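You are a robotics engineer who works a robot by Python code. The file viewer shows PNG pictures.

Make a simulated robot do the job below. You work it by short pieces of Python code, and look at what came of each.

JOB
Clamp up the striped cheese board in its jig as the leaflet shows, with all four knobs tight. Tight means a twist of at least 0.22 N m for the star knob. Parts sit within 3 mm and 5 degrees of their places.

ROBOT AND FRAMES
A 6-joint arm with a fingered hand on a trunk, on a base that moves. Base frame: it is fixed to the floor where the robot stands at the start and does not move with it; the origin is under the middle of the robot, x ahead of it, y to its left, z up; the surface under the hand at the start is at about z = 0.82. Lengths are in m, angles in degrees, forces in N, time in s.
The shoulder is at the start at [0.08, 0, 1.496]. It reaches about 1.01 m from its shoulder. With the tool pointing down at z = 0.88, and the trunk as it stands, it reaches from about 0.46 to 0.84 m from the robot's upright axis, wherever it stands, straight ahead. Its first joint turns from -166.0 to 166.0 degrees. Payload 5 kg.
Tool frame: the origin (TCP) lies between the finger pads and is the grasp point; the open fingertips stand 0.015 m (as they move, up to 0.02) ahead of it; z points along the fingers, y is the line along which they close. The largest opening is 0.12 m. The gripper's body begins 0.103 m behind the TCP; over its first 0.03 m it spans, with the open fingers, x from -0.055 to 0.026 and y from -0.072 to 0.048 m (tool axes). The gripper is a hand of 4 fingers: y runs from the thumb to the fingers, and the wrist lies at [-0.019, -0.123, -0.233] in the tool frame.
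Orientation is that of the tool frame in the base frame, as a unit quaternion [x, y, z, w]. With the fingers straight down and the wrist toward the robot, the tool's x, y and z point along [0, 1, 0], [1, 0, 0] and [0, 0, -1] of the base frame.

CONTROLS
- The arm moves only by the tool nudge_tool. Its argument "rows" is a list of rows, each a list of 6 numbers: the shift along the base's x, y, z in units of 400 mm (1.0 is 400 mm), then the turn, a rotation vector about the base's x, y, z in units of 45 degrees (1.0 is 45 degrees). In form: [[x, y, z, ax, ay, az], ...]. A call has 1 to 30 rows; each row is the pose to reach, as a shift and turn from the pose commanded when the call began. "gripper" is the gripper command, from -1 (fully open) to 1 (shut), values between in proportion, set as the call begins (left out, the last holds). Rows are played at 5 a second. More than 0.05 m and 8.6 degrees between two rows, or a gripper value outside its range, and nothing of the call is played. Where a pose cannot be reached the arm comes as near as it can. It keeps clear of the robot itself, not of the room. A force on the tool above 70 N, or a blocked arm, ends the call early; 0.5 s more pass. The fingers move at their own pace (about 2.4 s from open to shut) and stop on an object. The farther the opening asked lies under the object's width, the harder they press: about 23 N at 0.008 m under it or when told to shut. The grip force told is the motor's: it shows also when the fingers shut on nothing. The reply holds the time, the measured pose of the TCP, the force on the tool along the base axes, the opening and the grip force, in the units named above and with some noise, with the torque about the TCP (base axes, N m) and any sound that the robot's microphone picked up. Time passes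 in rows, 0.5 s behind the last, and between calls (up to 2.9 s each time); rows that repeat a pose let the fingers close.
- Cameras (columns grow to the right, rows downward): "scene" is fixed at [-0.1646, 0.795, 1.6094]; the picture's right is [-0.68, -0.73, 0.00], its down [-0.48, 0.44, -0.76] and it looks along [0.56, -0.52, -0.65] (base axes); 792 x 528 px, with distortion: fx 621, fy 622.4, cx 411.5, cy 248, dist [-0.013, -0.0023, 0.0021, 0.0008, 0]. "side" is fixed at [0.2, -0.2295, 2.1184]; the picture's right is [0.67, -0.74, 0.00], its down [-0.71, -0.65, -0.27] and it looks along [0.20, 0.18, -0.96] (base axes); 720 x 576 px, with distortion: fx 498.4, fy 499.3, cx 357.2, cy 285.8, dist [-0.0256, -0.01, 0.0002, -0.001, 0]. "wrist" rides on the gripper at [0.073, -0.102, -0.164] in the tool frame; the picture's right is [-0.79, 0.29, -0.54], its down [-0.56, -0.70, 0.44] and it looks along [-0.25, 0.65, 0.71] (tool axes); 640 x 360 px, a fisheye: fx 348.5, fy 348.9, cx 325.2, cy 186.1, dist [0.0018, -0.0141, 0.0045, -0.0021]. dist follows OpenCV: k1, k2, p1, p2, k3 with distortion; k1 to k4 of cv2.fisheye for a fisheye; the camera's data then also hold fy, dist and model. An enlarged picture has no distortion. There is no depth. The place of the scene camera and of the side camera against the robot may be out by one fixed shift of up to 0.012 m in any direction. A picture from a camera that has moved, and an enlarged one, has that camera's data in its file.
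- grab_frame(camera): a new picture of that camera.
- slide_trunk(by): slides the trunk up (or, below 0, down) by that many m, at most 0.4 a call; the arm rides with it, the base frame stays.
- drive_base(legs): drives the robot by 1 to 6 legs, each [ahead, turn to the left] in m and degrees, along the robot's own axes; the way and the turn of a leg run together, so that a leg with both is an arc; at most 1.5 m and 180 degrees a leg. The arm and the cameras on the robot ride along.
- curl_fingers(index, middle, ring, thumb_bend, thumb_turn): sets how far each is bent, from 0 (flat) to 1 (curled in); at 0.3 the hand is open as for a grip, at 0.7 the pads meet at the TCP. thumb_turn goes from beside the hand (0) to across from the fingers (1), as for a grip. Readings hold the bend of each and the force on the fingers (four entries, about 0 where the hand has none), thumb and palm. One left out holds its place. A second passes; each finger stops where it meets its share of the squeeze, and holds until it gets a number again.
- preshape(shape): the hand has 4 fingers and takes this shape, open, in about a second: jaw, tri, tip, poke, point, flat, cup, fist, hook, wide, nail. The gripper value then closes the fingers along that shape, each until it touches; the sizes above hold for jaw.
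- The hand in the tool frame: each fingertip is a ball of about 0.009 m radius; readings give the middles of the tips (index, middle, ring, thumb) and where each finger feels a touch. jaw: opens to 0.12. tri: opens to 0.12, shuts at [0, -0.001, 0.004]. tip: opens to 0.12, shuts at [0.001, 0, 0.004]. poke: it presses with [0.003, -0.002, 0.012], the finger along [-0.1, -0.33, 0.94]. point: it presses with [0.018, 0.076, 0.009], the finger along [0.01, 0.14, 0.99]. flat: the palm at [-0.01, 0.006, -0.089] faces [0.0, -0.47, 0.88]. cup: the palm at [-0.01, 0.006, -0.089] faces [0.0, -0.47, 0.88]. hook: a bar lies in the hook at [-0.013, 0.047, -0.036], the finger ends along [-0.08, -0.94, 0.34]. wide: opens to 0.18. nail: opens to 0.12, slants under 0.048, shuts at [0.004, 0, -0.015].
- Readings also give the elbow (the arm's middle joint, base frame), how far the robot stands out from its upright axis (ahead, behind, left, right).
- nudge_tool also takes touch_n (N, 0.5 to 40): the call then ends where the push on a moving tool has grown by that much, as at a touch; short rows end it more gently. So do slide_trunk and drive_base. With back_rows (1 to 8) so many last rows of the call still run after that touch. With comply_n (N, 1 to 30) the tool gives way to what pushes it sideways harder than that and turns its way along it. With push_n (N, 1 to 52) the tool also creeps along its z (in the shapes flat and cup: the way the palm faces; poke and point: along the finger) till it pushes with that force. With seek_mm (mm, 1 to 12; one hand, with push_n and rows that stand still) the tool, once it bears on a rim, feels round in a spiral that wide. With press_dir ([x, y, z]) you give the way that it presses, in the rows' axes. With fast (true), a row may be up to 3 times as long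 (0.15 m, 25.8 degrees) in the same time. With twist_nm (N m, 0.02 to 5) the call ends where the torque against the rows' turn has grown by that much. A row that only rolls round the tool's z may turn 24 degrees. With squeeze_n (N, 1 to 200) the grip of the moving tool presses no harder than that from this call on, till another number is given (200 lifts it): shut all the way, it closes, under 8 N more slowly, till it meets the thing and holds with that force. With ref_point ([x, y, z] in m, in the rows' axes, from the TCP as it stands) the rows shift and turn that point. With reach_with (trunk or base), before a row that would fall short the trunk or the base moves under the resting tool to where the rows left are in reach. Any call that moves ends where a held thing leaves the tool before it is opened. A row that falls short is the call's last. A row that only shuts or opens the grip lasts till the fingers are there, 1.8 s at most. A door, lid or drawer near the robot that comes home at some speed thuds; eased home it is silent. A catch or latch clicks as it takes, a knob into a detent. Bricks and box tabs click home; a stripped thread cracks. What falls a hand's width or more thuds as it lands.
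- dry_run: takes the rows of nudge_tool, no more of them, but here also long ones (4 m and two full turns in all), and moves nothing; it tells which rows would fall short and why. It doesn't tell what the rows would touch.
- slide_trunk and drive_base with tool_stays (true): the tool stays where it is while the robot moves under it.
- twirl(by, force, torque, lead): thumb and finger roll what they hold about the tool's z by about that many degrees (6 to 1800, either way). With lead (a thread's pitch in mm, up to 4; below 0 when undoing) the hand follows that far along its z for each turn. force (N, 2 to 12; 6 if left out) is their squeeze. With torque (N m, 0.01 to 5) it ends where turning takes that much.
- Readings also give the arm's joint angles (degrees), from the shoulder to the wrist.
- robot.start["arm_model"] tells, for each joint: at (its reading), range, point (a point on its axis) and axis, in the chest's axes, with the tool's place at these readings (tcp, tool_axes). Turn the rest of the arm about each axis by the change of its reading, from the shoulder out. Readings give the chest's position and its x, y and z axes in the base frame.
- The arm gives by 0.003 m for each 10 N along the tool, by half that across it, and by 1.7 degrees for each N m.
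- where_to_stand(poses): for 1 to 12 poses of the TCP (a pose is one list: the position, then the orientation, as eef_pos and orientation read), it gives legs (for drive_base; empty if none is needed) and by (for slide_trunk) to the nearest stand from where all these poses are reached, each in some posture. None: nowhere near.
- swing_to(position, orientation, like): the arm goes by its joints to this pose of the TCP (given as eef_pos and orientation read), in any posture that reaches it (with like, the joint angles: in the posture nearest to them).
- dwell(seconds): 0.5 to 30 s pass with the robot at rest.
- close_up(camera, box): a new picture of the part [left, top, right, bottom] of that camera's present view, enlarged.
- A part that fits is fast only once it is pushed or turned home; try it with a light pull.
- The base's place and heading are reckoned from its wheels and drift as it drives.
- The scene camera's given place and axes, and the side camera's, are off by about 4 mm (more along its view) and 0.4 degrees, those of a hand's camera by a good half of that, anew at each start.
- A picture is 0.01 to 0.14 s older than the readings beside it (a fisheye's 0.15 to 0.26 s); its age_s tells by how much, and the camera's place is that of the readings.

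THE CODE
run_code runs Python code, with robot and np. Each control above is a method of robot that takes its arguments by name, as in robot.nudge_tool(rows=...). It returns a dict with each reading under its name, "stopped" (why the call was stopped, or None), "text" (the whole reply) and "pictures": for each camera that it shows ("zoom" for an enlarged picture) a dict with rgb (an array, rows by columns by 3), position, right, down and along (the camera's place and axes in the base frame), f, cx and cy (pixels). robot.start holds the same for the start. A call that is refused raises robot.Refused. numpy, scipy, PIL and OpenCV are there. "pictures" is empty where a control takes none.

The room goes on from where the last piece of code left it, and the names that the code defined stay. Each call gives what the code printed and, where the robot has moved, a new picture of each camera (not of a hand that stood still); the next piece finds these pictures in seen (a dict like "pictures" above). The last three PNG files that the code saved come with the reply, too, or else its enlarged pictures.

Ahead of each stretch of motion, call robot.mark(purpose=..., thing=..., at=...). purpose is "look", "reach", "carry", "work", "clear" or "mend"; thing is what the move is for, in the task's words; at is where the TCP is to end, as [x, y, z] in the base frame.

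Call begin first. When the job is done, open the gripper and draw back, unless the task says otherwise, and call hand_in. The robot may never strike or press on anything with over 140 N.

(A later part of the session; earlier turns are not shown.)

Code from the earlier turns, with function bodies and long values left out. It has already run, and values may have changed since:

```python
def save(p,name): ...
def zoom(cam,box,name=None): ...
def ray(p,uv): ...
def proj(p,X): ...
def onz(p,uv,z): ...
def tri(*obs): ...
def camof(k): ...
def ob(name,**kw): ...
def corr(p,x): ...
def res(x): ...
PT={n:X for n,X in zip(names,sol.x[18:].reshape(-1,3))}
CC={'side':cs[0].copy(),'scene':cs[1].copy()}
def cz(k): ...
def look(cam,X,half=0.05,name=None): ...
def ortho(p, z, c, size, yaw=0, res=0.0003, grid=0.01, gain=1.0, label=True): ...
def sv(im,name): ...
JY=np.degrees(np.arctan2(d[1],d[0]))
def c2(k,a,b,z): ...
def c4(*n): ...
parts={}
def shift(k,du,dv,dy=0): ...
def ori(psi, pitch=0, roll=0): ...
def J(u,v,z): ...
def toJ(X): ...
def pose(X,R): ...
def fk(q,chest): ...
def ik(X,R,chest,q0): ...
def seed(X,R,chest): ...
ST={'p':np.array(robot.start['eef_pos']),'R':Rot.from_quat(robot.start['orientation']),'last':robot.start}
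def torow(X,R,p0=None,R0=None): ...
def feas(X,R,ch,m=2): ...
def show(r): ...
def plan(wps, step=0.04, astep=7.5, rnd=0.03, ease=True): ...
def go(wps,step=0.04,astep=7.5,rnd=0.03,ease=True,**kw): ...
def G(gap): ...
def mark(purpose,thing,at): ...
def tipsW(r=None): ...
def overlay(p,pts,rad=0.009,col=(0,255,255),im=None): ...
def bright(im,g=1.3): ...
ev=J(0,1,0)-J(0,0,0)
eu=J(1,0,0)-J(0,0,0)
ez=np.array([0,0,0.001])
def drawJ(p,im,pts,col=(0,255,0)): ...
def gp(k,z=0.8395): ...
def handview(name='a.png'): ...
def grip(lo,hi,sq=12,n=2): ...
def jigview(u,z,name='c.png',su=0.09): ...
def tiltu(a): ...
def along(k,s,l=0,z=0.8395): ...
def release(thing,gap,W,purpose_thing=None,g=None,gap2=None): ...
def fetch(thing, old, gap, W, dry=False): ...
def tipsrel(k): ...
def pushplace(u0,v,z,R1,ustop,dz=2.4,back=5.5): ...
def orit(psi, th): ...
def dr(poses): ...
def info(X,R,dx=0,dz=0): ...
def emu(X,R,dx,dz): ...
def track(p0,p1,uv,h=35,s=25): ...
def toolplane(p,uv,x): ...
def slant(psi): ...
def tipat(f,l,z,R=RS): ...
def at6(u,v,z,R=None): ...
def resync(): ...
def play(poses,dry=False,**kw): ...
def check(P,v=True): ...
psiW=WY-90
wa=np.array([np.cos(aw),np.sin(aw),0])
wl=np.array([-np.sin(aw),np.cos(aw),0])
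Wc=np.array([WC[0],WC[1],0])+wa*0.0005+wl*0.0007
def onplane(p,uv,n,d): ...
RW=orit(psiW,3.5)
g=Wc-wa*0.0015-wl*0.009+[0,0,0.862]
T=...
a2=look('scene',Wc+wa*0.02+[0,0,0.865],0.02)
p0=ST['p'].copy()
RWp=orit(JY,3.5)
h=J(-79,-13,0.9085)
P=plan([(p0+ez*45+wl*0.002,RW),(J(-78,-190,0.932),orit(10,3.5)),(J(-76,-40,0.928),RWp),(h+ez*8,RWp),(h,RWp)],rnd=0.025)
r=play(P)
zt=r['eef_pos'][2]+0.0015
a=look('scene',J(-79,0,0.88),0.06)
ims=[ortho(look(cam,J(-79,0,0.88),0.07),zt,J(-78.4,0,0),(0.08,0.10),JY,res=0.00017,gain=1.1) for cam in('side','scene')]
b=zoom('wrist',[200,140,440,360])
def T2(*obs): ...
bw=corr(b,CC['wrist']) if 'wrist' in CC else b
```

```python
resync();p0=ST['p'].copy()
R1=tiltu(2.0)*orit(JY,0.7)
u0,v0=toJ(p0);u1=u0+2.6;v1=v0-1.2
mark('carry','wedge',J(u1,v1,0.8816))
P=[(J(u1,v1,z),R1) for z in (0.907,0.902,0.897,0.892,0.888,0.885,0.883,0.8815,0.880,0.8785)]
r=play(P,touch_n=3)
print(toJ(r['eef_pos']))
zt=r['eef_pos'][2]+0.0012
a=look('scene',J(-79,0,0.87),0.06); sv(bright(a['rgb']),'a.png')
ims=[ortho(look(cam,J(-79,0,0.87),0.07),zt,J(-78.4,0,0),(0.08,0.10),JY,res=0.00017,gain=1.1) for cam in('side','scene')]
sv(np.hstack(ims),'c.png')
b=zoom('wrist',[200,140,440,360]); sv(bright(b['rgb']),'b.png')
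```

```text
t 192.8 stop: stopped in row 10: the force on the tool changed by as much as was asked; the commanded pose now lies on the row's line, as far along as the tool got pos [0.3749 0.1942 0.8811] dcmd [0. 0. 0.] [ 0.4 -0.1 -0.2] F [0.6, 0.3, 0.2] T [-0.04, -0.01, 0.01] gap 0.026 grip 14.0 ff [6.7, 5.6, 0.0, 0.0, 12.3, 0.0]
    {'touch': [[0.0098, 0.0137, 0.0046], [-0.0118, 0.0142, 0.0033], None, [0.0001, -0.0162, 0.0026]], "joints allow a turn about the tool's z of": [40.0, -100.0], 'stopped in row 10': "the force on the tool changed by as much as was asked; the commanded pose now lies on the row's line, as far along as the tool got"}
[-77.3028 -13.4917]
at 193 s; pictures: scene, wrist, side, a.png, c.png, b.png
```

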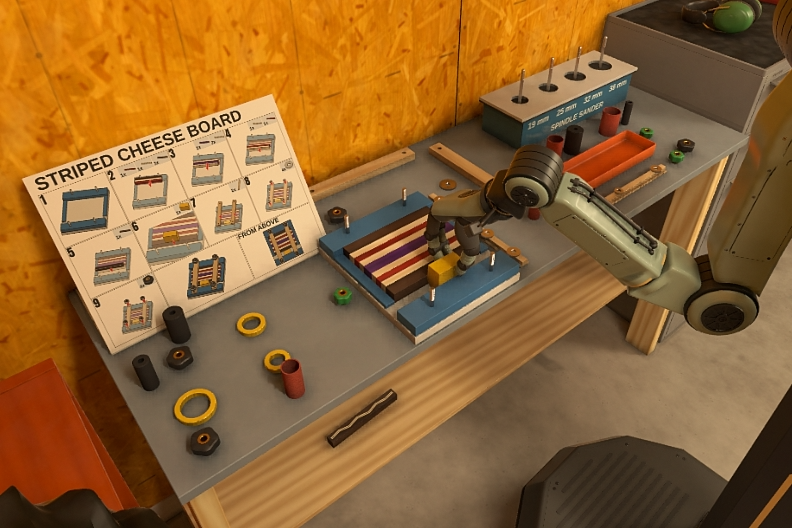

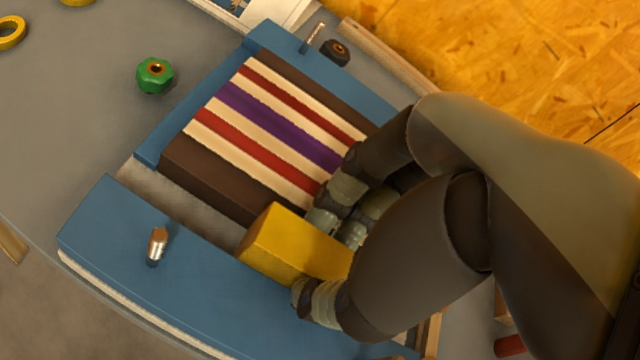

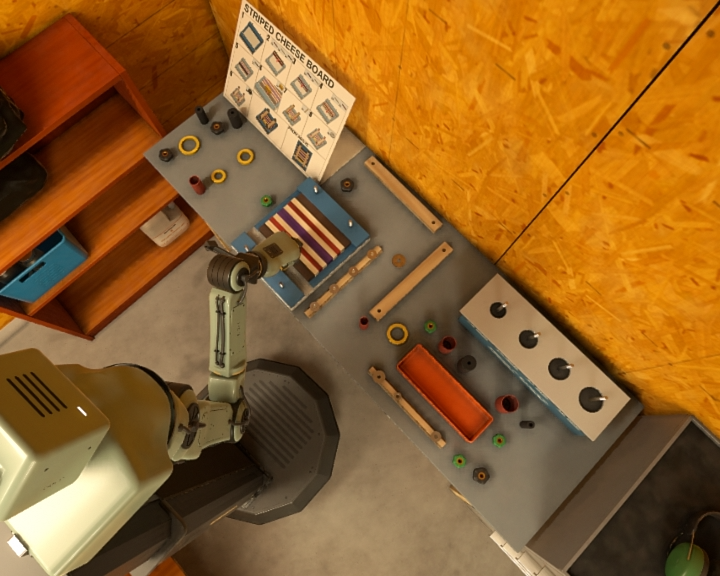

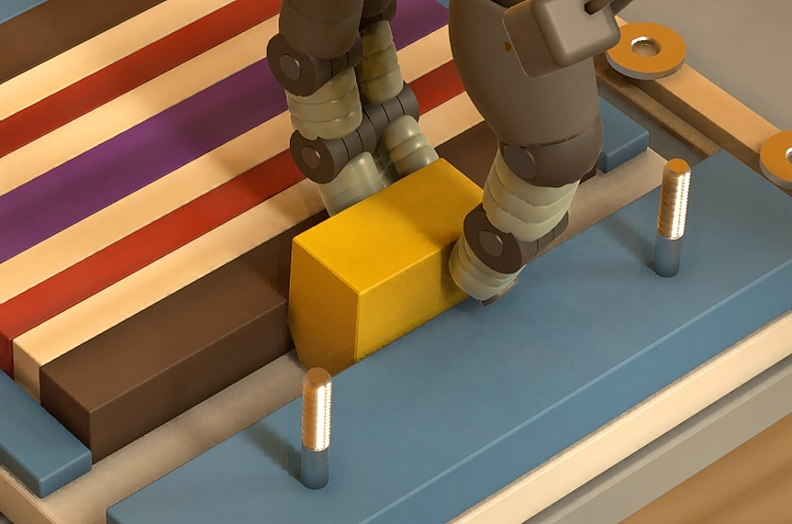

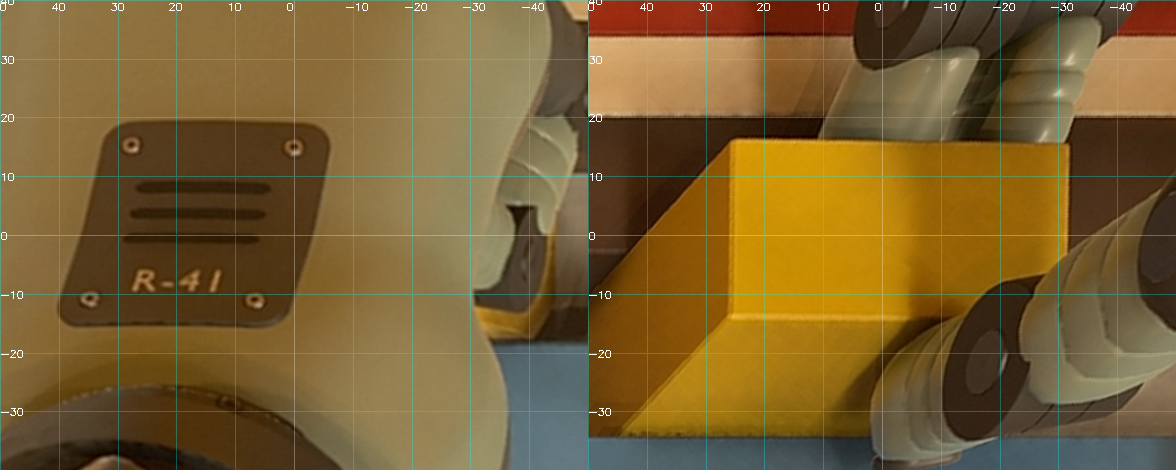

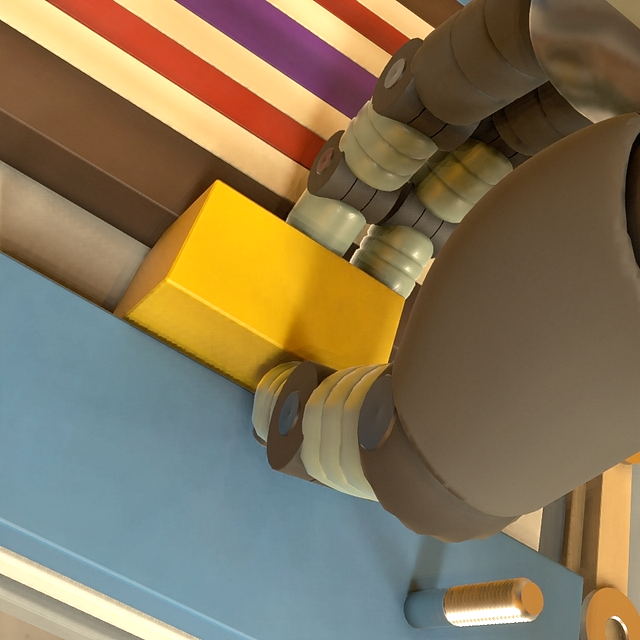

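```python
resync();p0=ST['p'].copy();R1=ST['R']
e=p0+ev*2.6-eu*0.5
mark('carry','wedge',e)
r=play([(p0+ev*1.3+ez*0.4,R1),(e+ez*0.3,R1),(e-ez*0.3,R1)])
print(toJ(r['eef_pos']))
ims=[ortho(look(cam,J(-79,0,0.87),0.07),0.883,J(-78.4,0,0),(0.08,0.10),JY,res=0.00017,gain=1.1) for cam in('side','scene')]
sv(np.hstack(ims),'c.png')
```

```text
t 193.4 stop: None pos [0.3748 0.1964 0.882 ] dcmd [ 0.2 -0.4  1.2] [0. 0. 0.] F [0.0, -0.3, -0.2] T [-0.01, -0.02, 0.05] gap 0.026 grip 13.9 ff [6.7, 5.6, 0.0, 0.1, 12.2, 0.0]
    {'touch': [[0.0106, 0.0139, 0.0046], [-0.011, 0.0137, 0.0044], None, [-0.0002, -0.016, 0.0025]], "joints allow a turn about the tool's z of": [30.0, -100.0]}
[-77.5608 -11.3045]
at 193 s; pictures: scene, wrist, side, c.png
```

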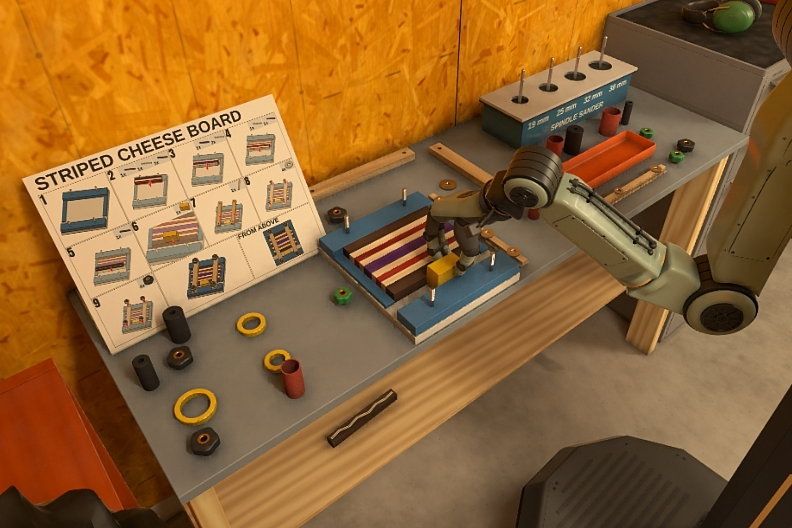

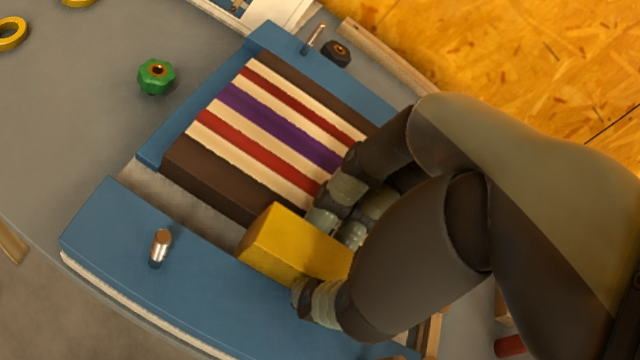

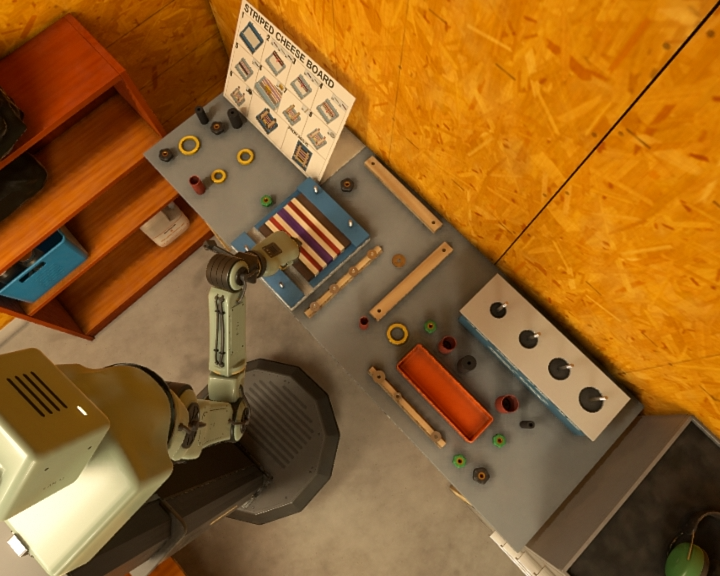

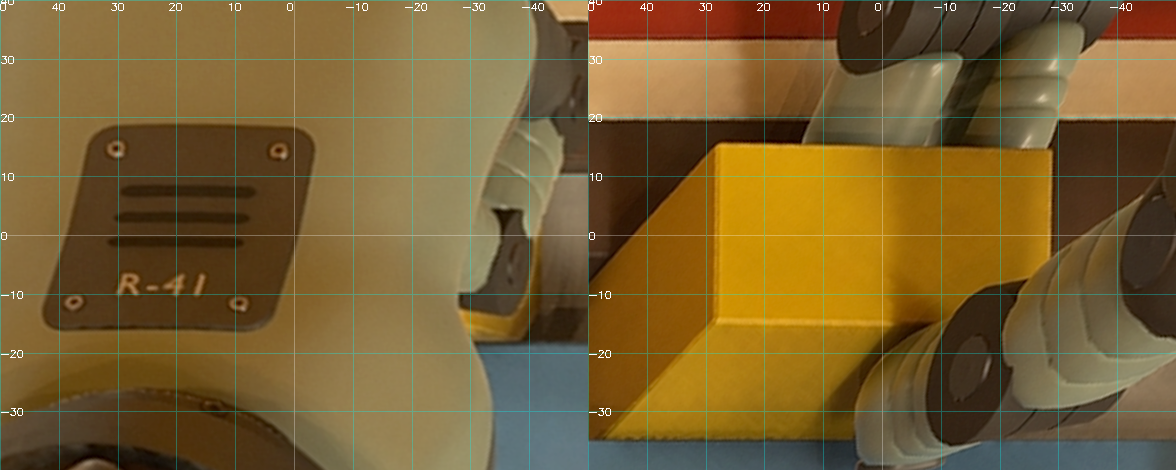

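```python
cA,yA=parts['caulA'];cB,yB=parts['caulB']
def row(nm,X,R,dzs=(-0.19,-0.15,-0.11,-0.07)):
    s='%-22s'%nm
    for dz in dzs:
        q,e,el,elw=info(X,R,-0.08,dz)
        s+=' | el%4.0f w%5.0f r%5.0f e%3.0f'%(q[2],q[4],q[5],e)
    print(s)
for psi in (85.5,-94.5):
    row('pickB %d'%psi,[cB[0],cB[1],0.835],ori(psi))
    row('hovB %d'%psi,[cB[0],cB[1],0.93],ori(psi))
    for v in (-68,68):
        row('v%d hi %d'%(v,psi),J(0,v,0.925),ori(psi)); row('v%d lo'%v,J(0,v,0.873),ori(psi))
for th in (0,10,20,30): row('pickA lean%d'%th,[cA[0],cA[1],0.835],orit(-5.3,th))
for k in ('w1','w2','w3','w4'):
    for psi in (-94,-65,60,86): row('%s %d'%(k,psi),[PT[k][0],PT[k][1],0.837],ori(psi))
```

```text
pickB 85               | el  67 w -112 r  -93 e  0 | el  62 w -107 r  -97 e  0 | el  55 w -102 r -101 e  0 | el  46 w  -96 r -105 e  0
hovB 85                | el  76 w -122 r  -83 e  0 | el  73 w -118 r  -87 e  0 | el  69 w -114 r  -91 e  0 | el  64 w -109 r  -95 e  0
v-68 hi 85             | el 113 w -122 r  -55 e  0 | el 110 w -117 r  -60 e  0 | el 107 w -113 r  -65 e  0 | el 103 w -108 r  -69 e  0
v-68 lo                | el 109 w -116 r  -61 e  0 | el 106 w -111 r  -66 e  0 | el 101 w -106 r  -70 e  0 | el  96 w -101 r  -74 e  0
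v68 hi 85              | el 107 w -112 r  -47 e  0 | el 104 w -107 r  -51 e  0 | el 100 w -103 r  -55 e  0 | el  96 w  -98 r  -58 e  0
v68 lo                 | el 103 w -106 r  -52 e  0 | el  99 w -101 r  -56 e  0 | el  95 w  -96 r  -59 e  0 | el  90 w  -91 r  -63 e  0
pickB -94              | el  83 w -113 r   82 e  0 | el  78 w -108 r   86 e  0 | el  73 w -103 r   90 e  0 | el  66 w  -98 r   94 e  0
hovB -94               | el  90 w -122 r   72 e  0 | el  88 w -118 r   76 e  0 | el  84 w -114 r   80 e  0 | el  80 w -110 r   84 e  0
v-68 hi -94            | el 103 w -142 r   85 e  0 | el 100 w -138 r   92 e  0 | el  97 w -134 r   98 e  0 | el  92 w -129 r  104 e  0
v-68 lo                | el  99 w -137 r   94 e  0 | el  95 w -133 r  100 e  0 | el  91 w -128 r  105 e  0 | el  86 w -123 r  110 e  0
v68 hi -94             | el  82 w -142 r  106 e  0 | el  79 w -138 r  112 e  0 | el  76 w -133 r  116 e  0 | el  71 w -129 r  121 e  0
v68 lo                 | el  78 w -137 r  113 e  0 | el  74 w -132 r  118 e  0 | el  70 w -127 r  122 e  0 | el  64 w -121 r  126 e  0
pickA lean0            | el  64 w  -69 r   14 e  0 | el  59 w  -62 r   15 e  0 | el  52 w  -56 r   16 e  0 | el  42 w  -48 r   18 e  0
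pickA lean10           | el  73 w  -60 r   15 e  0 | el  67 w  -54 r   17 e  0 | el  60 w  -48 r   19 e  0 | el  52 w  -41 r   22 e  0
pickA lean20           | el  77 w  -50 r   19 e  0 | el  71 w  -44 r   21 e  0 | el  65 w  -37 r   25 e  0 | el  56 w  -30 r   30 e  0
pickA lean30           | el  79 w  -38 r   25 e  0 | el  72 w  -32 r   30 e  0 | el  65 w  -26 r   38 e  0 | el  55 w  -20 r   51 e  0
w1 -94                 | el  82 w -120 r   92 e  0 | el  78 w -116 r   96 e  0 | el  72 w -111 r  100 e  0 | el  66 w -105 r  104 e  0
w1 -65                 | el  96 w -107 r   65 e  0 | el  92 w -103 r   69 e  0 | el  87 w  -98 r   73 e  0 | el  81 w  -92 r   77 e  0
w1 60                  | el  94 w -100 r  -57 e  0 | el  90 w  -95 r  -61 e  0 | el  85 w  -90 r  -64 e  0 | el  79 w  -85 r  -68 e  0
w1 86                  | el  81 w -110 r  -80 e  0 | el  76 w -106 r  -84 e  0 | el  71 w -101 r  -88 e  0 | el  64 w  -96 r  -92 e  0
w2 -94                 | el  97 w -126 r   89 e  0 | el  93 w -122 r   94 e  0 | el  88 w -117 r   98 e  0 | el  82 w -112 r  103 e  0
w2 -65                 | el 109 w -112 r   65 e  0 | el 105 w -107 r   69 e  0 | el 100 w -102 r   73 e  0 | el  94 w  -97 r   77 e  0
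w2 60                  | el 108 w -105 r  -55 e  0 | el 103 w  -99 r  -59 e  0 | el  99 w  -94 r  -62 e  0 | el  93 w  -89 r  -66 e  0
w2 86                  | el  97 w -116 r  -76 e  0 | el  92 w -111 r  -80 e  0 | el  87 w -106 r  -84 e  0 | el  82 w -101 r  -88 e  0
w3 -94                 | el 109 w -131 r   88 e  0 | el 105 w -127 r   94 e  0 | el 100 w -122 r   99 e  0 | el  95 w -117 r  103 e  0
w3 -65                 | el 120 w -117 r   65 e  0 | el 115 w -112 r   70 e  0 | el 110 w -106 r   75 e  0 | el 105 w -101 r   79 e  0
w3 60                  | el 120 w -108 r  -54 e  0 | el 115 w -102 r  -58 e  0 | el 110 w  -97 r  -62 e  0 | el 105 w  -91 r  -66 e  0
w3 86                  | el 110 w -119 r  -73 e  0 | el 106 w -115 r  -78 e  0 | el 101 w -110 r  -82 e  0 | el  96 w -105 r  -87 e  0
w4 -94                 | el 120 w -136 r   89 e  0 | el 115 w -131 r   96 e  0 | el 110 w -126 r  101 e  0 | el 105 w -121 r  106 e  0
w4 -65                 | el 129 w -121 r   68 e  0 | el 125 w -116 r   74 e  0 | el 119 w -110 r   79 e  0 | el 114 w -105 r   84 e  0
w4 60                  | el 130 w -110 r  -54 e  0 | el 126 w -104 r  -58 e  0 | el 121 w  -98 r  -63 e  0 | el 115 w  -92 r  -67 e  0
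w4 86                  | el 122 w -122 r  -71 e  0 | el 117 w -117 r  -77 e  0 | el 113 w -112 r  -82 e  0 | el 107 w -107 r  -86 e  0
at 193 s; pictures: none, as the robot has not moved
```

```python
resync();p0=ST['p'].copy()
mark('clear','wedge',p0+ez*70)
r=play([(p0-ez*0.5,ST['R']),(p0,ST['R'])],gripper=G(0.044))
if r['finger_gap']>0.034:
    r=robot.slide_trunk(by=0.07);ST['p']=ST['p']+ez*70;show(r);print(r['chest position'])
ims=[ortho(look(cam,J(-79,0,0.87),0.07),0.883,J(-78.4,0,0),(0.08,0.10),JY,res=0.00017,gain=1.1) for cam in('side','scene')]
sv(np.hstack(ims),'c.png')
ims=[ortho(look(cam,cB,0.2),cB[2],cB,(0.36,0.24),yB,res=0.0004,gain=1.1) for cam in('side','scene')]
sv(np.hstack(ims),'b.png')
```

```text
t 195.1 stop: None pos [0.3733 0.198  0.8807] dcmd [-1.5  1.6 -1.3] [0.1 0.1 0. ] F [0.3, 0.2, 0.4] T [0.03, -0.01, 0.02] gap 0.0439 grip 0.0 ff [0.0, 0.1, 0.0, 0.0, 0.1, 0.1]
    {"joints allow a turn about the tool's z of": [40.0, -100.0]}
t 196.5 stop: None pos [0.3748 0.1963 0.9473] dcmd [ 0.  -0.1 -4.7] [0.1 0.1 0. ] F [1.7, 0.2, 1.0] T [0.02, 0.01, 0.0] gap 0.044 grip 0.0 ff [0.0, 0.0, 0.0, 0.0, 0.0, 0.1]
[-0.079, 0.0007, 1.4174]
at 197 s; pictures: scene, wrist, side, c.png, b.png
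```

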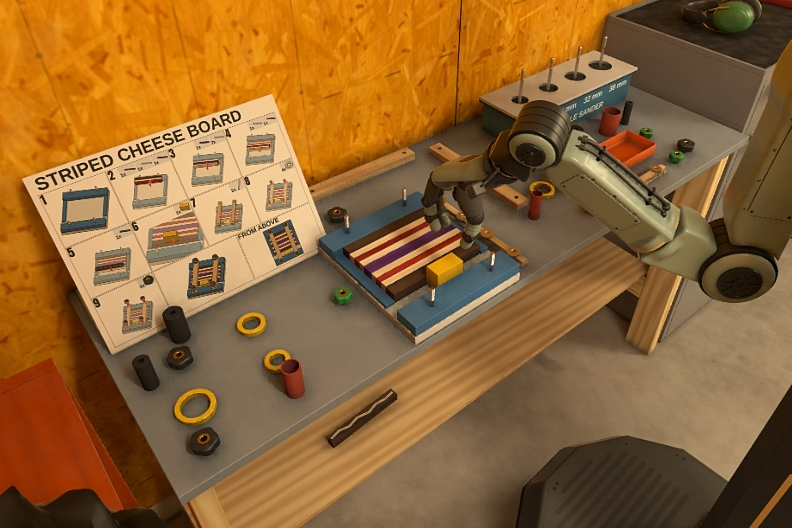

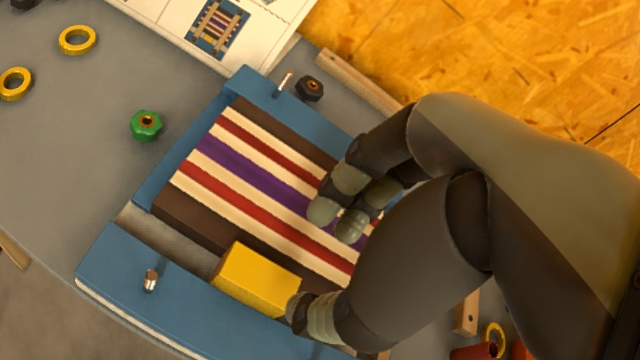

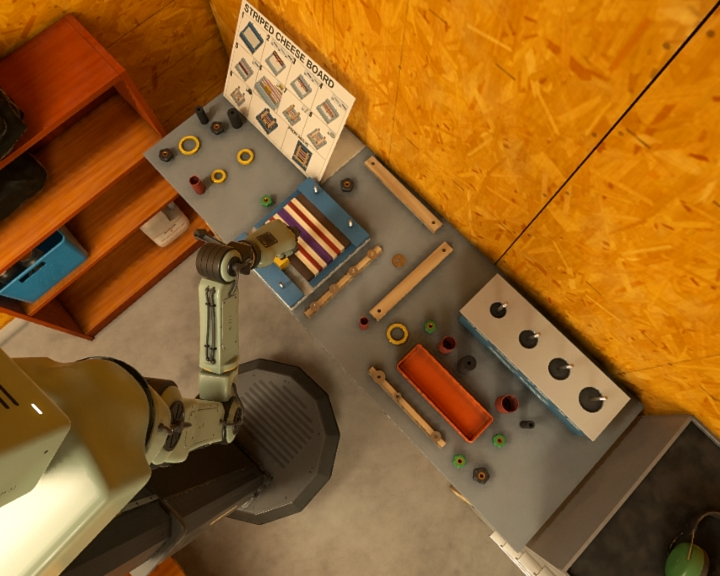

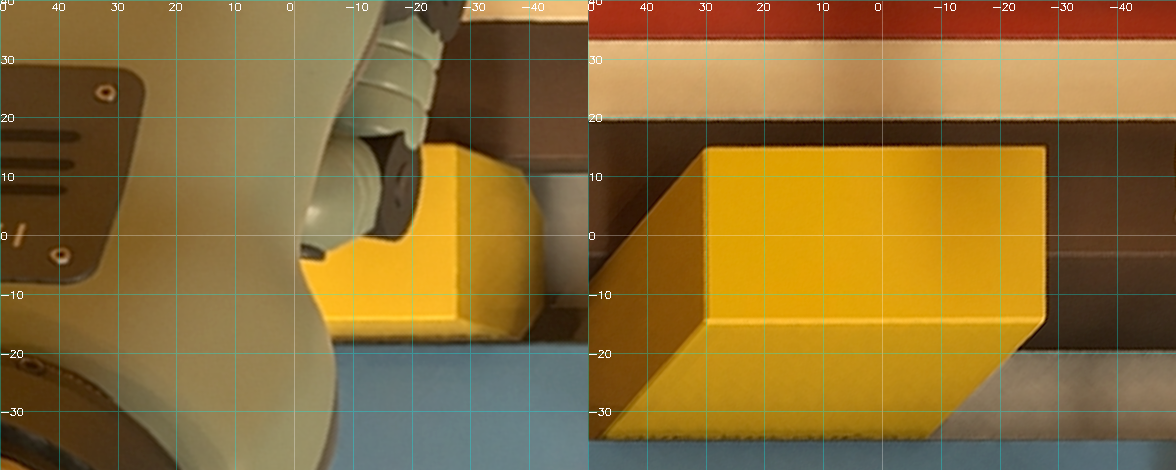

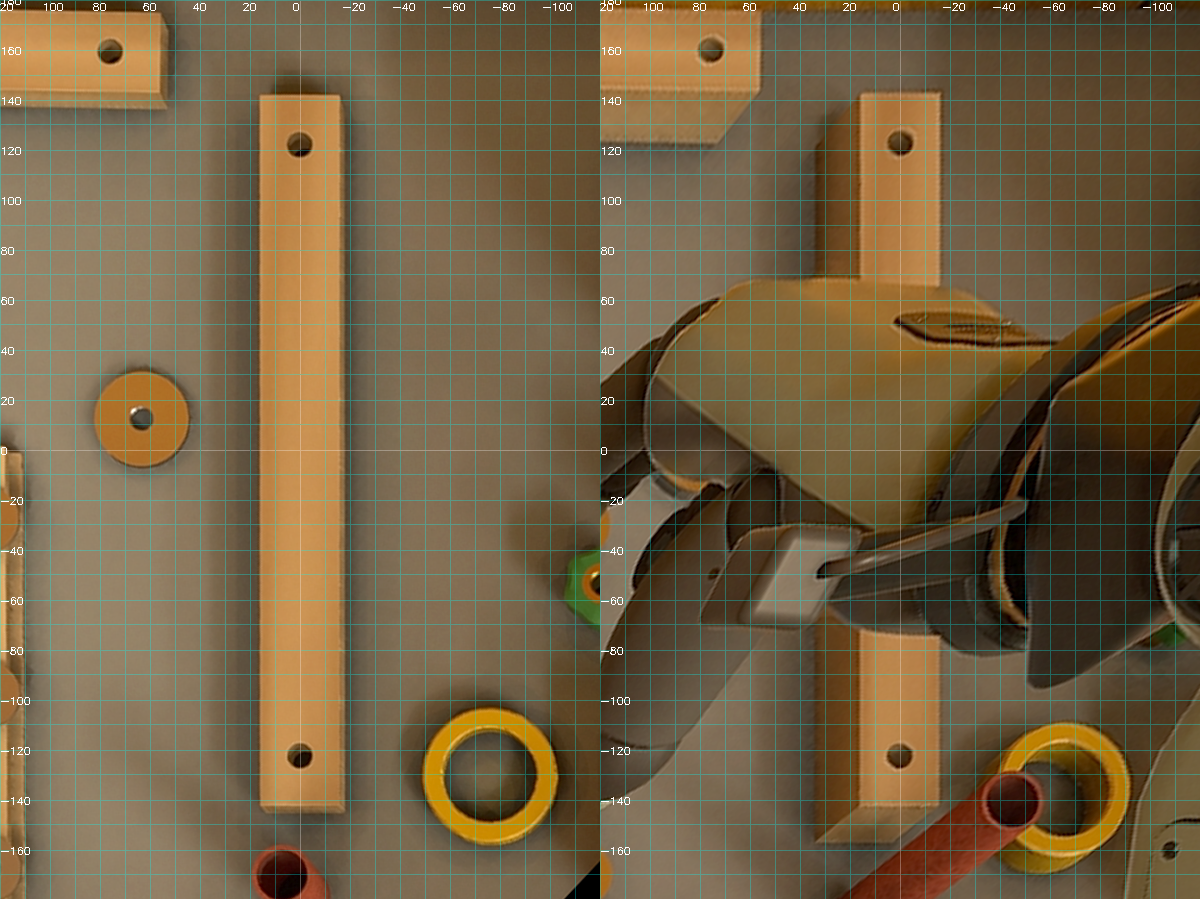

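```python
resync()
psiB=yB+90
RB=orit(psiB,1)
P=plan([([0.47,0.07,0.935],orit(40,1)),([cB[0],cB[1]+0.005,0.895],RB),([cB[0],cB[1],0.860],RB)])
Q=check(P)
ch=np.array(ST['last']['chest position'])
for (X,R),q in zip(P,Q):
    pts=fk(q,ch)[2];print(X.round(3),'elbow',pts[2].round(3),'wrist',pts[4].round(3),q.round(0))
print(dr(P))
```

```text
rows 14 elbow j 53..131 wrist 106 err 0.0 elbow x rel 0.081 z 1.009
[0.383 0.186 0.946] elbow [0.003 0.002 1.009] wrist [0.256 0.159 1.177] [-32.  -5. 131. -18. -92.  27.]
[0.399 0.165 0.944] elbow [0.002 0.001 1.009] wrist [0.276 0.123 1.174] [-24.  -5. 131.  -9. -88.  15.]
[0.415 0.143 0.942] elbow [0.009 0.003 1.009] wrist [0.297 0.088 1.172] [-16.  -4. 129.  -0. -87.   3.]
[0.431 0.122 0.94 ] elbow [0.023 0.004 1.009] wrist [0.321 0.053 1.17 ] [ -9.  -2. 127.   8. -87.  -9.]
[0.446 0.101 0.938] elbow [0.042 0.003 1.011] wrist [0.346 0.02  1.168] [ -3.   0. 124.  16. -89. -21.]
[0.463 0.079 0.935] elbow [ 0.067 -0.002  1.014] wrist [ 0.373 -0.013  1.166] [  2.   4. 119.  23. -91. -31.]
[0.479 0.056 0.931] elbow [ 0.093 -0.01   1.019] wrist [ 0.401 -0.046  1.162] [  7.   8. 114.  28. -94. -42.]
[0.496 0.031 0.925] elbow [ 0.12  -0.022  1.027] wrist [ 0.432 -0.08   1.156] [ 11.  12. 107.  33. -97. -51.]
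[0.513 0.005 0.919] elbow [ 0.149 -0.036  1.038] wrist [ 0.463 -0.113  1.149] [  14.   17.   99.   37. -100.  -61.]
[ 0.53  -0.02   0.912] elbow [ 0.179 -0.052  1.053] wrist [ 0.496 -0.144  1.143] [  16.   22.   90.   39. -102.  -71.]
[ 0.547 -0.046  0.905] elbow [ 0.21  -0.068  1.073] wrist [ 0.53  -0.173  1.136] [  18.   27.   80.   39. -105.  -81.]
[ 0.564 -0.071  0.899] elbow [ 0.242 -0.085  1.099] wrist [ 0.563 -0.2    1.13 ] [  20.   33.   68.   39. -106.  -91.]
[ 0.574 -0.089  0.88 ] elbow [ 0.263 -0.098  1.12 ] wrist [ 0.584 -0.217  1.11 ] [  21.   38.   57.   38. -104. -100.]
[ 0.574 -0.092  0.86 ] elbow [ 0.265 -0.099  1.122] wrist [ 0.584 -0.22   1.091] [  21.   38.   53.   37. -101. -102.]
every row is in reach
at 197 s; pictures: scene, wrist, side
```

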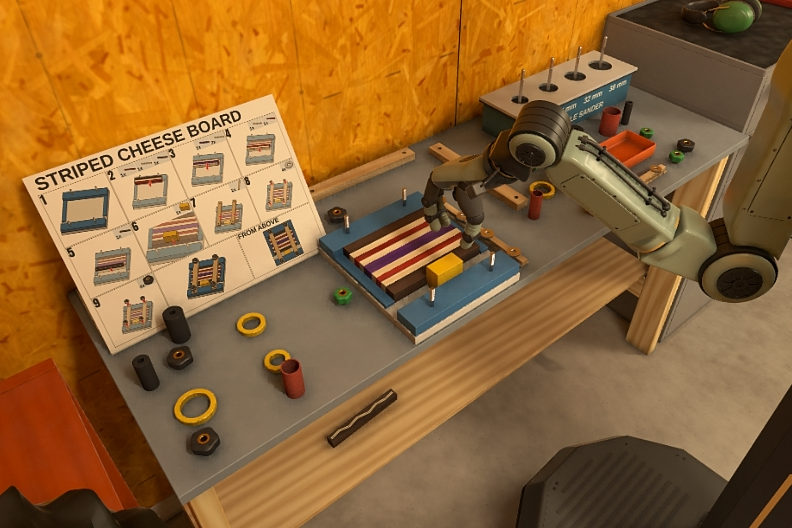

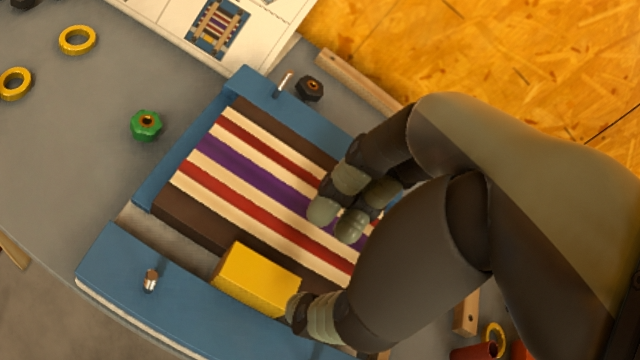

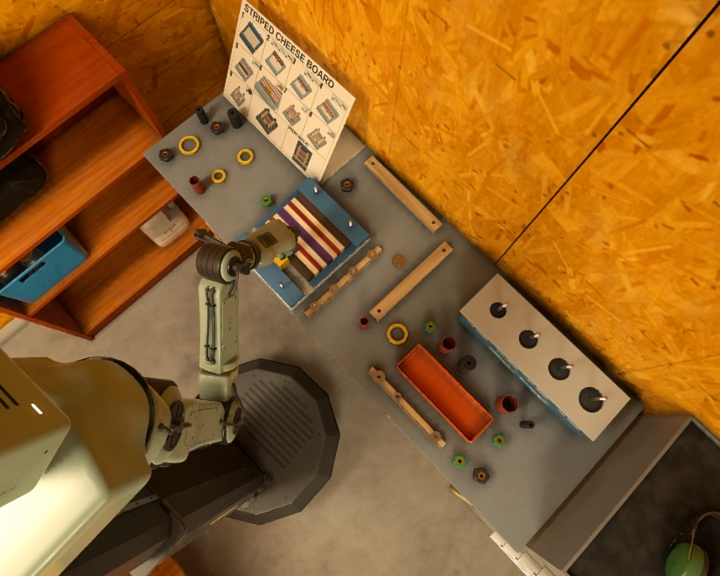

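```python
RB=ori(psiB)
mark('reach','first bar',[cB[0],cB[1],0.8375])
P=plan([([0.47,0.07,0.935],ori(40)),([cB[0],cB[1]+0.005,0.895],RB),([cB[0],cB[1],0.857],RB)])
r=play(P)
def rel(c,y):
    a=np.radians(y);T=tipsW();return np.c_[(T-c)@np.array([[np.cos(a),-np.sin(a)],[np.sin(a),np.cos(a)],[0,0]])*1000,T[:,2]]
print(rel(cB,yB))
a=look('scene',cB,0.05); sv(overlay(a,tipsW()[[0,1,3]],im=bright(a['rgb'])),'a.png')
```

```text
t 199.8 stop: None pos [ 0.5747 -0.091   0.8599] dcmd [0.6 1.  2.9] [ 0.1 -0.5  0.1] F [0.0, -0.5, -0.1] T [-0.03, -0.03, -0.03] gap 0.044 grip 0.0 ff [0.1, 0.1, 0.0, 0.0, 0.1, 0.1]
    {"joints allow a turn about the tool's z of": [240.0, -30.0]}
[[-11.004   31.9372   0.8548]
 [ 11.7977  31.4792   0.8548]
 [ 32.3087  -7.4463   0.9255]
 [  1.1944 -32.5463   0.8572]]
at 200 s; pictures: scene, wrist, side, a.png
```

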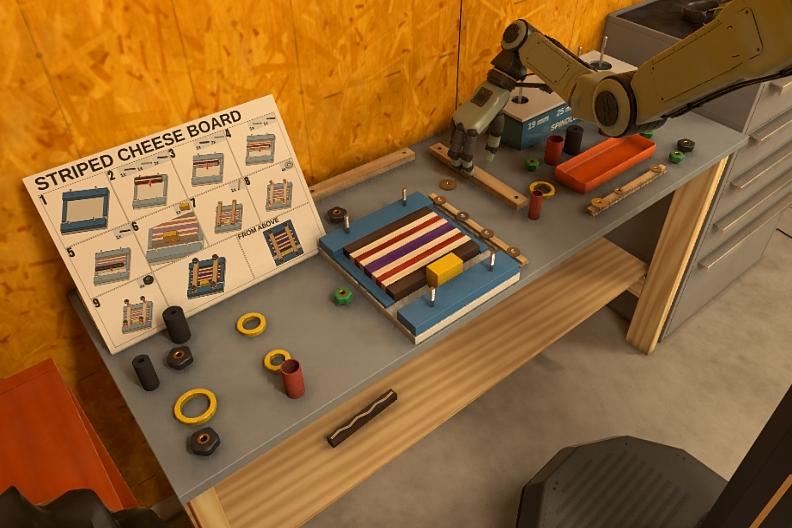

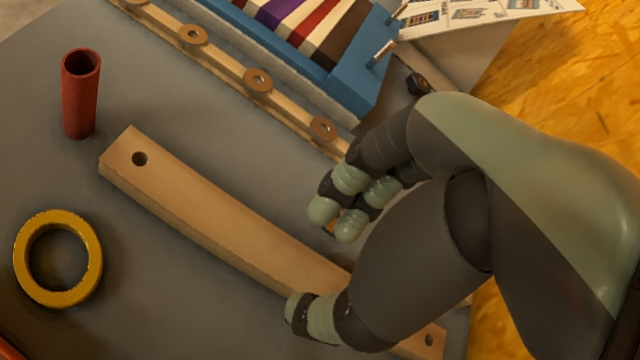

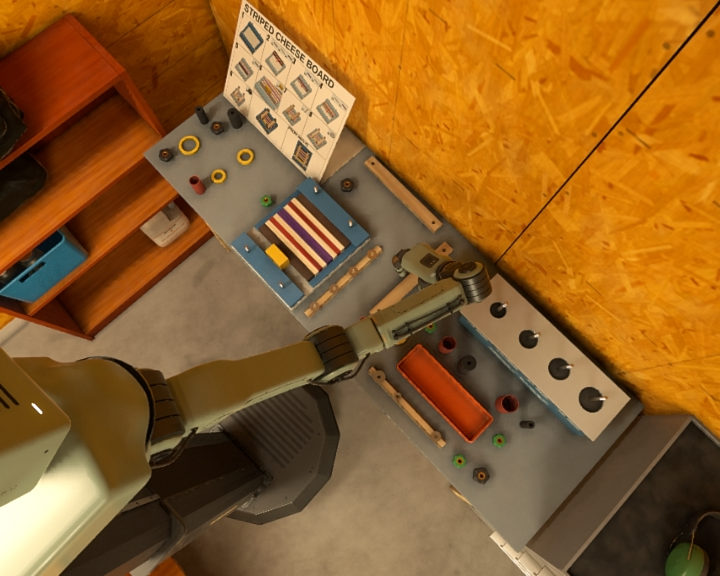

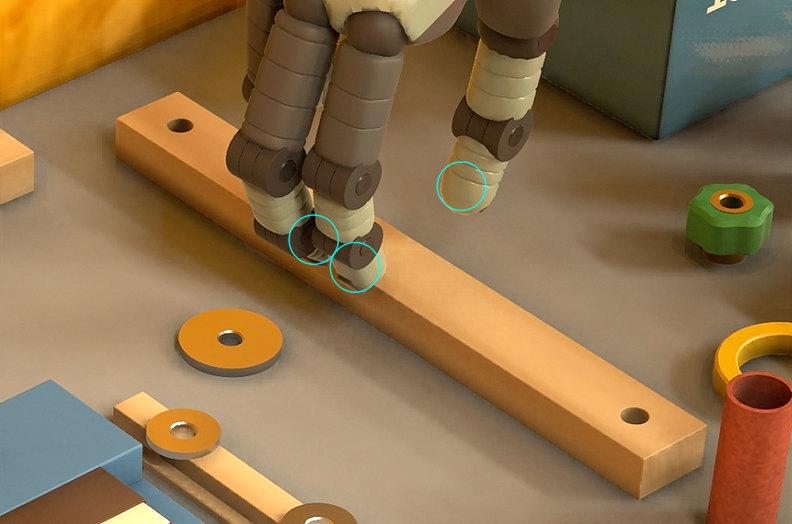

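```python
resync();p0=ST['p'].copy()
RB=orit(psiB,1.2)
g=np.array([p0[0]-0.0005,p0[1]+0.0003,0.8372])
mark('reach','first bar',g)
r=play([(g+ez*d,RB) for d in (19,14,9,4.5,1.5,0)],touch_n=3)
print(rel(cB,yB))
ok=(not r['stopped']) and grip(0.024,0.034,sq=16)
print(rel(cB,yB))
a=look('scene',cB,0.05); sv(overlay(a,tipsW()[[0,1,3]],im=bright(a['rgb'])),'a.png')
```

```text
t 201.3 stop: None pos [ 0.5723 -0.0907  0.837 ] dcmd [-1.9  0.  -0.2] [-0.   0.2  0.2] F [-0.8, -0.4, -0.8] T [-0.03, 0.03, 0.03] gap 0.044 grip 0.1 ff [0.0, 0.1, 0.0, 0.0, 0.0, 0.0]
    {"joints allow a turn about the tool's z of": [230.0, -20.0]}
[[-13.5357  32.1097   0.8325]
 [  9.2654  31.7017   0.8323]
 [ 30.6117  -8.4167   0.9021]
 [ -1.1836 -32.3802   0.8337]]
t 203.0 stop: None pos [ 0.5723 -0.0908  0.8369] dcmd [-1.9 -0.1 -0.3] [-0.   0.2 -0. ] F [0.1, 0.6, -0.4] T [0.0, 0.01, -0.03] gap 0.0266 grip 15.8 ff [8.2, 6.6, 0.0, 0.0, 14.7, 0.0]
    {'mean force': [-0.42, 0.16, -0.07], 'touch': [[0.0122, 0.0135, 0.0052], [-0.0123, 0.0144, 0.0038], None, [-0.0001, -0.017, 0.0031]], "joints allow a turn about the tool's z of": [230.0, -20.0]}
[[-13.8065  22.0602   0.8322]
 [  9.798   22.6249   0.8337]
 [ 31.007   -8.0133   0.9104]
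 [ -1.7104 -24.4701   0.8331]]
at 203 s; pictures: scene, wrist, side, a.png
```

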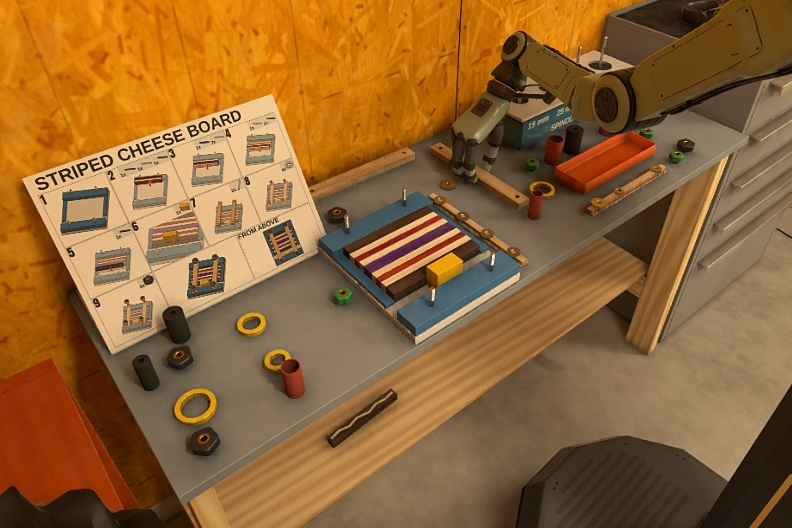

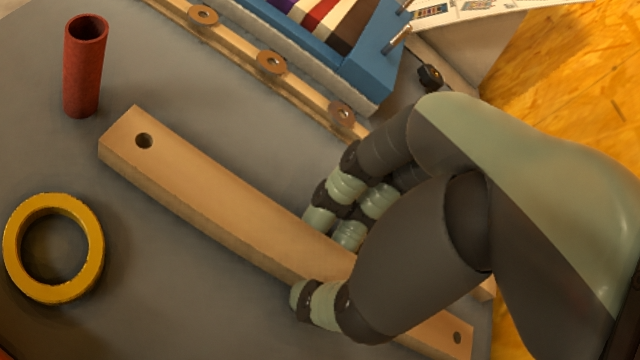

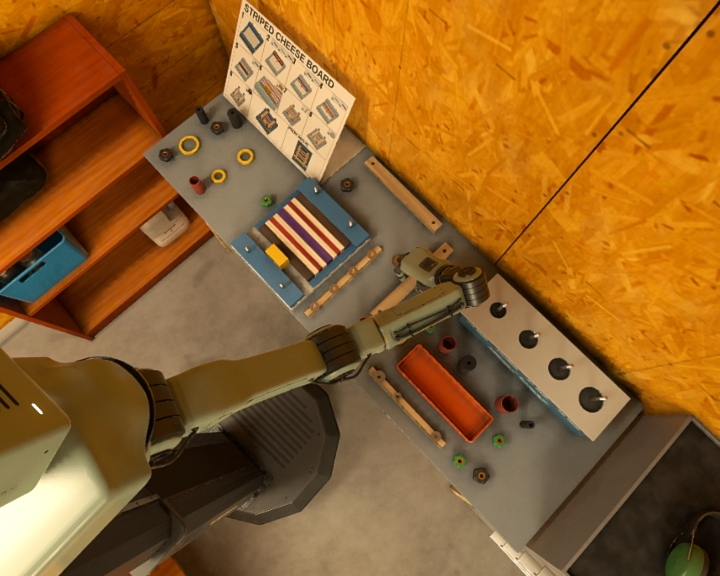

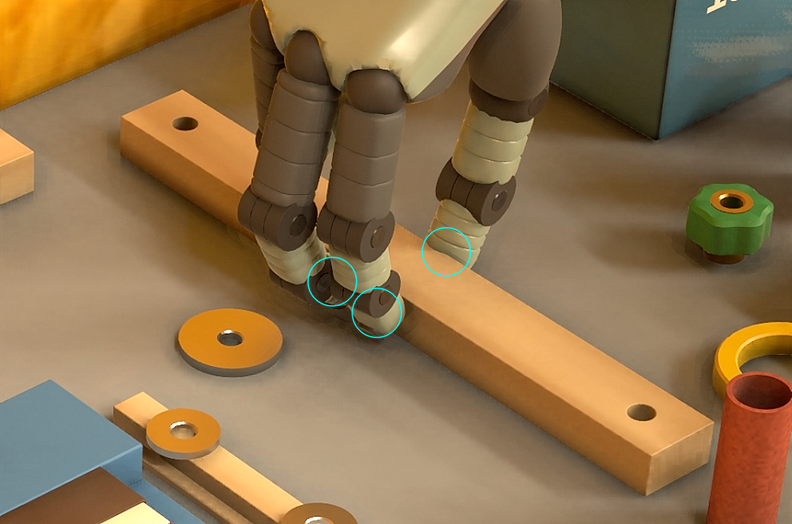

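```python
resync();p0=ST['p'].copy()
Rp=orit(JY+90,1.2)
h=J(-1.9,-67.2,0.9235)
mark('carry','first bar',J(-1.9,-67.2,0.8755))
P=plan([(p0+[0,0.004,0.088],RB),(J(20,-130,0.937),Rp),(h+ez*9,Rp),(h,Rp)],rnd=0.035,step=0.035)
check(P)
r=play(P)
print(toJ(r['eef_pos']))
def holeview(v,zt,name='c.png'):
    rows=[]
    for u in (122.2,-122.2):
        rows.append(np.hstack([ortho(look(cam,J(u,v,zt-0.01),0.03),zt,J(u,v,0),(0.06,0.06),JY,res=0.00012,gain=1.1,grid=0.005) for cam in('side','scene')]))
    sv(np.vstack(rows),name)
holeview(-68,r['eef_pos'][2]+0.0007)
```

```text
rows 12 elbow j 52..104 wrist 114 err 0.0 elbow x rel 0.216 z 1.032
t 205.9 stop: None pos [0.4449 0.1355 0.9215] dcmd [-1.3  0.3 -2. ] [-0.2  0.2 -0.2] F [-0.1, 0.2, -1.1] T [-0.03, 0.0, 0.01] gap 0.0263 grip 15.7 ff [8.0, 6.5, 0.0, 0.1, 14.6, 0.1]
    {'touch': [[0.0106, 0.0134, 0.0049], [-0.011, 0.0158, 0.0038], None, [-0.0004, -0.0163, 0.0032]], "joints allow a turn about the tool's z of": [140.0, -10.0]}
[ -3.2622 -67.005 ]
at 206 s; pictures: scene, wrist, side, c.png
```

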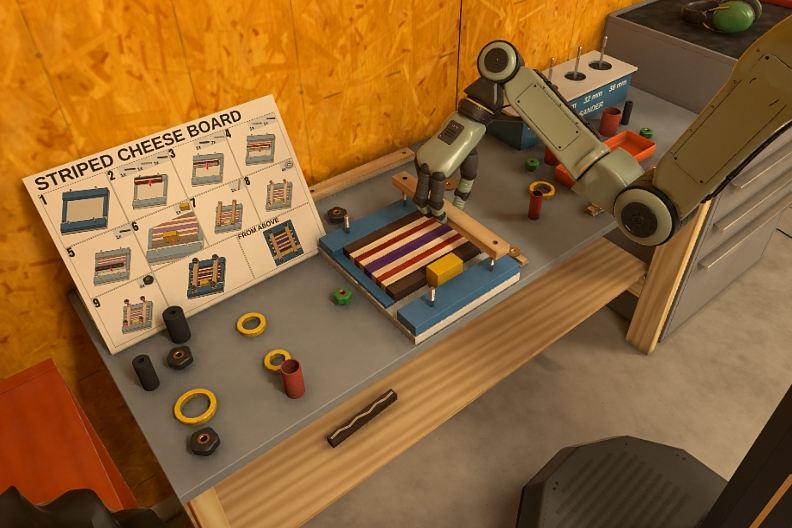

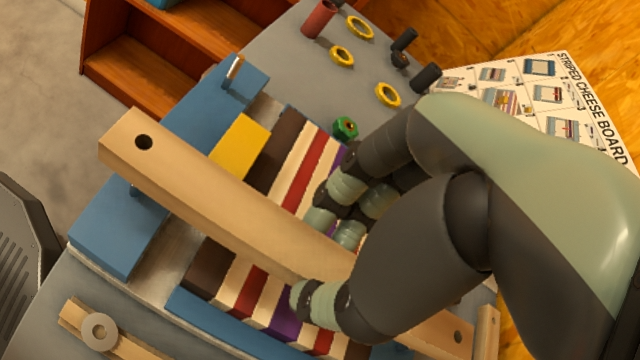

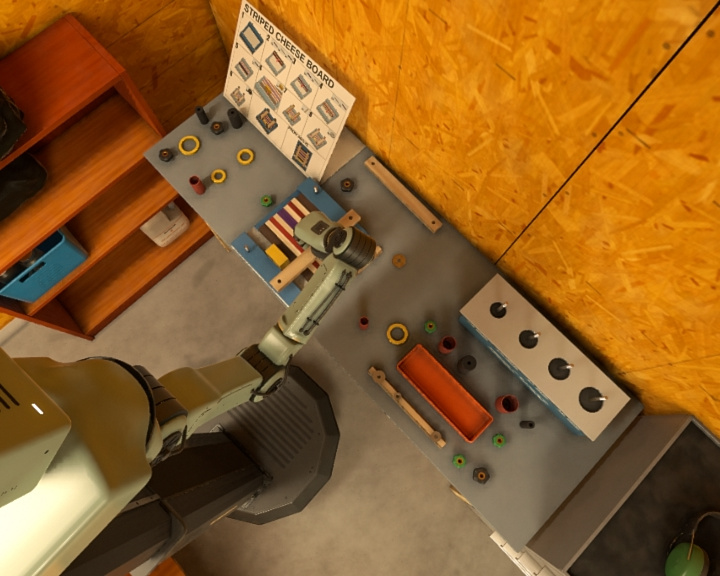

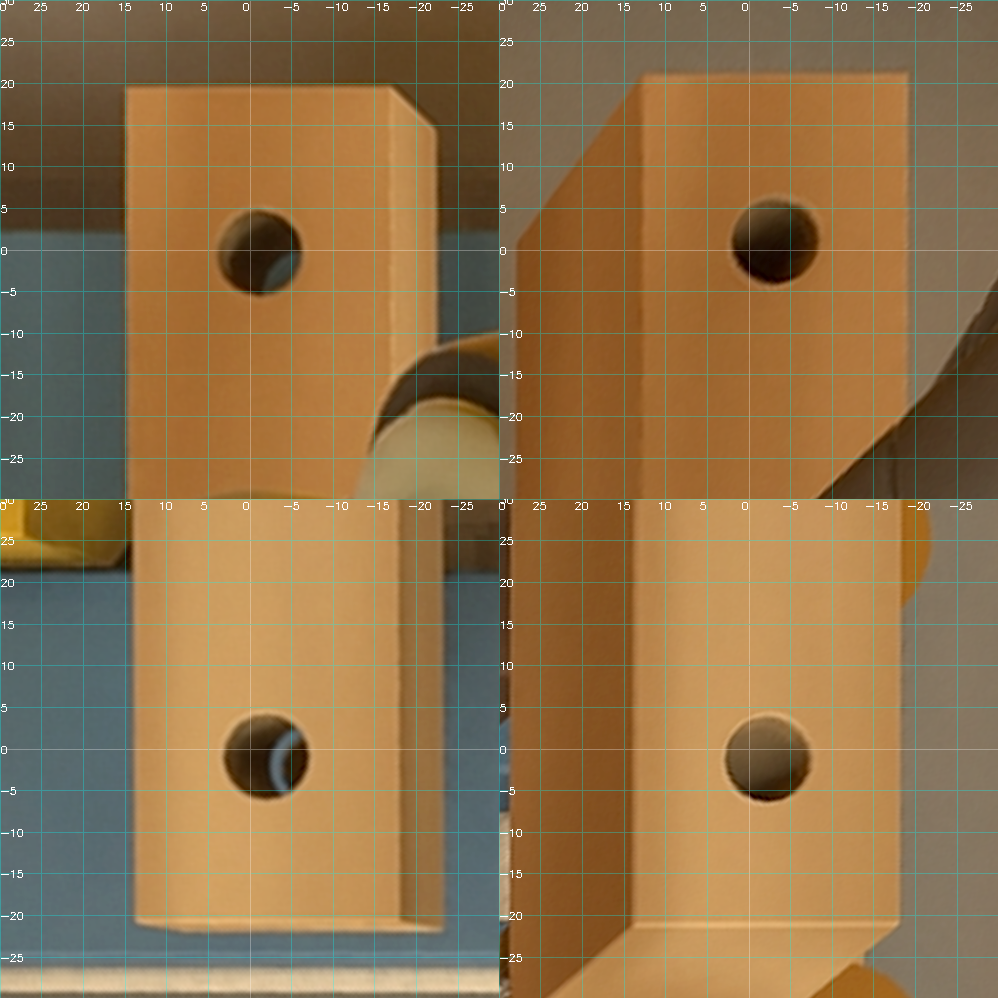

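```python
for k in ('studFL','studFR','studNL','studNR'): print(k,toJ(PT[k]).round(2),PT[k][2].round(4))
holeview(68,0.900,'b.png')
a=look('scene',J(-122,-68,0.895),0.02); sv(bright(a['rgb']),'a.png')
```

```text
studFL [122.29  68.08] 0.8992
studFR [122.18 -68.08] 0.8991
studNL [-122.32   68.25] 0.8991
studNR [-122.16  -68.25] 0.899
at 206 s; pictures: b.png, a.png
```

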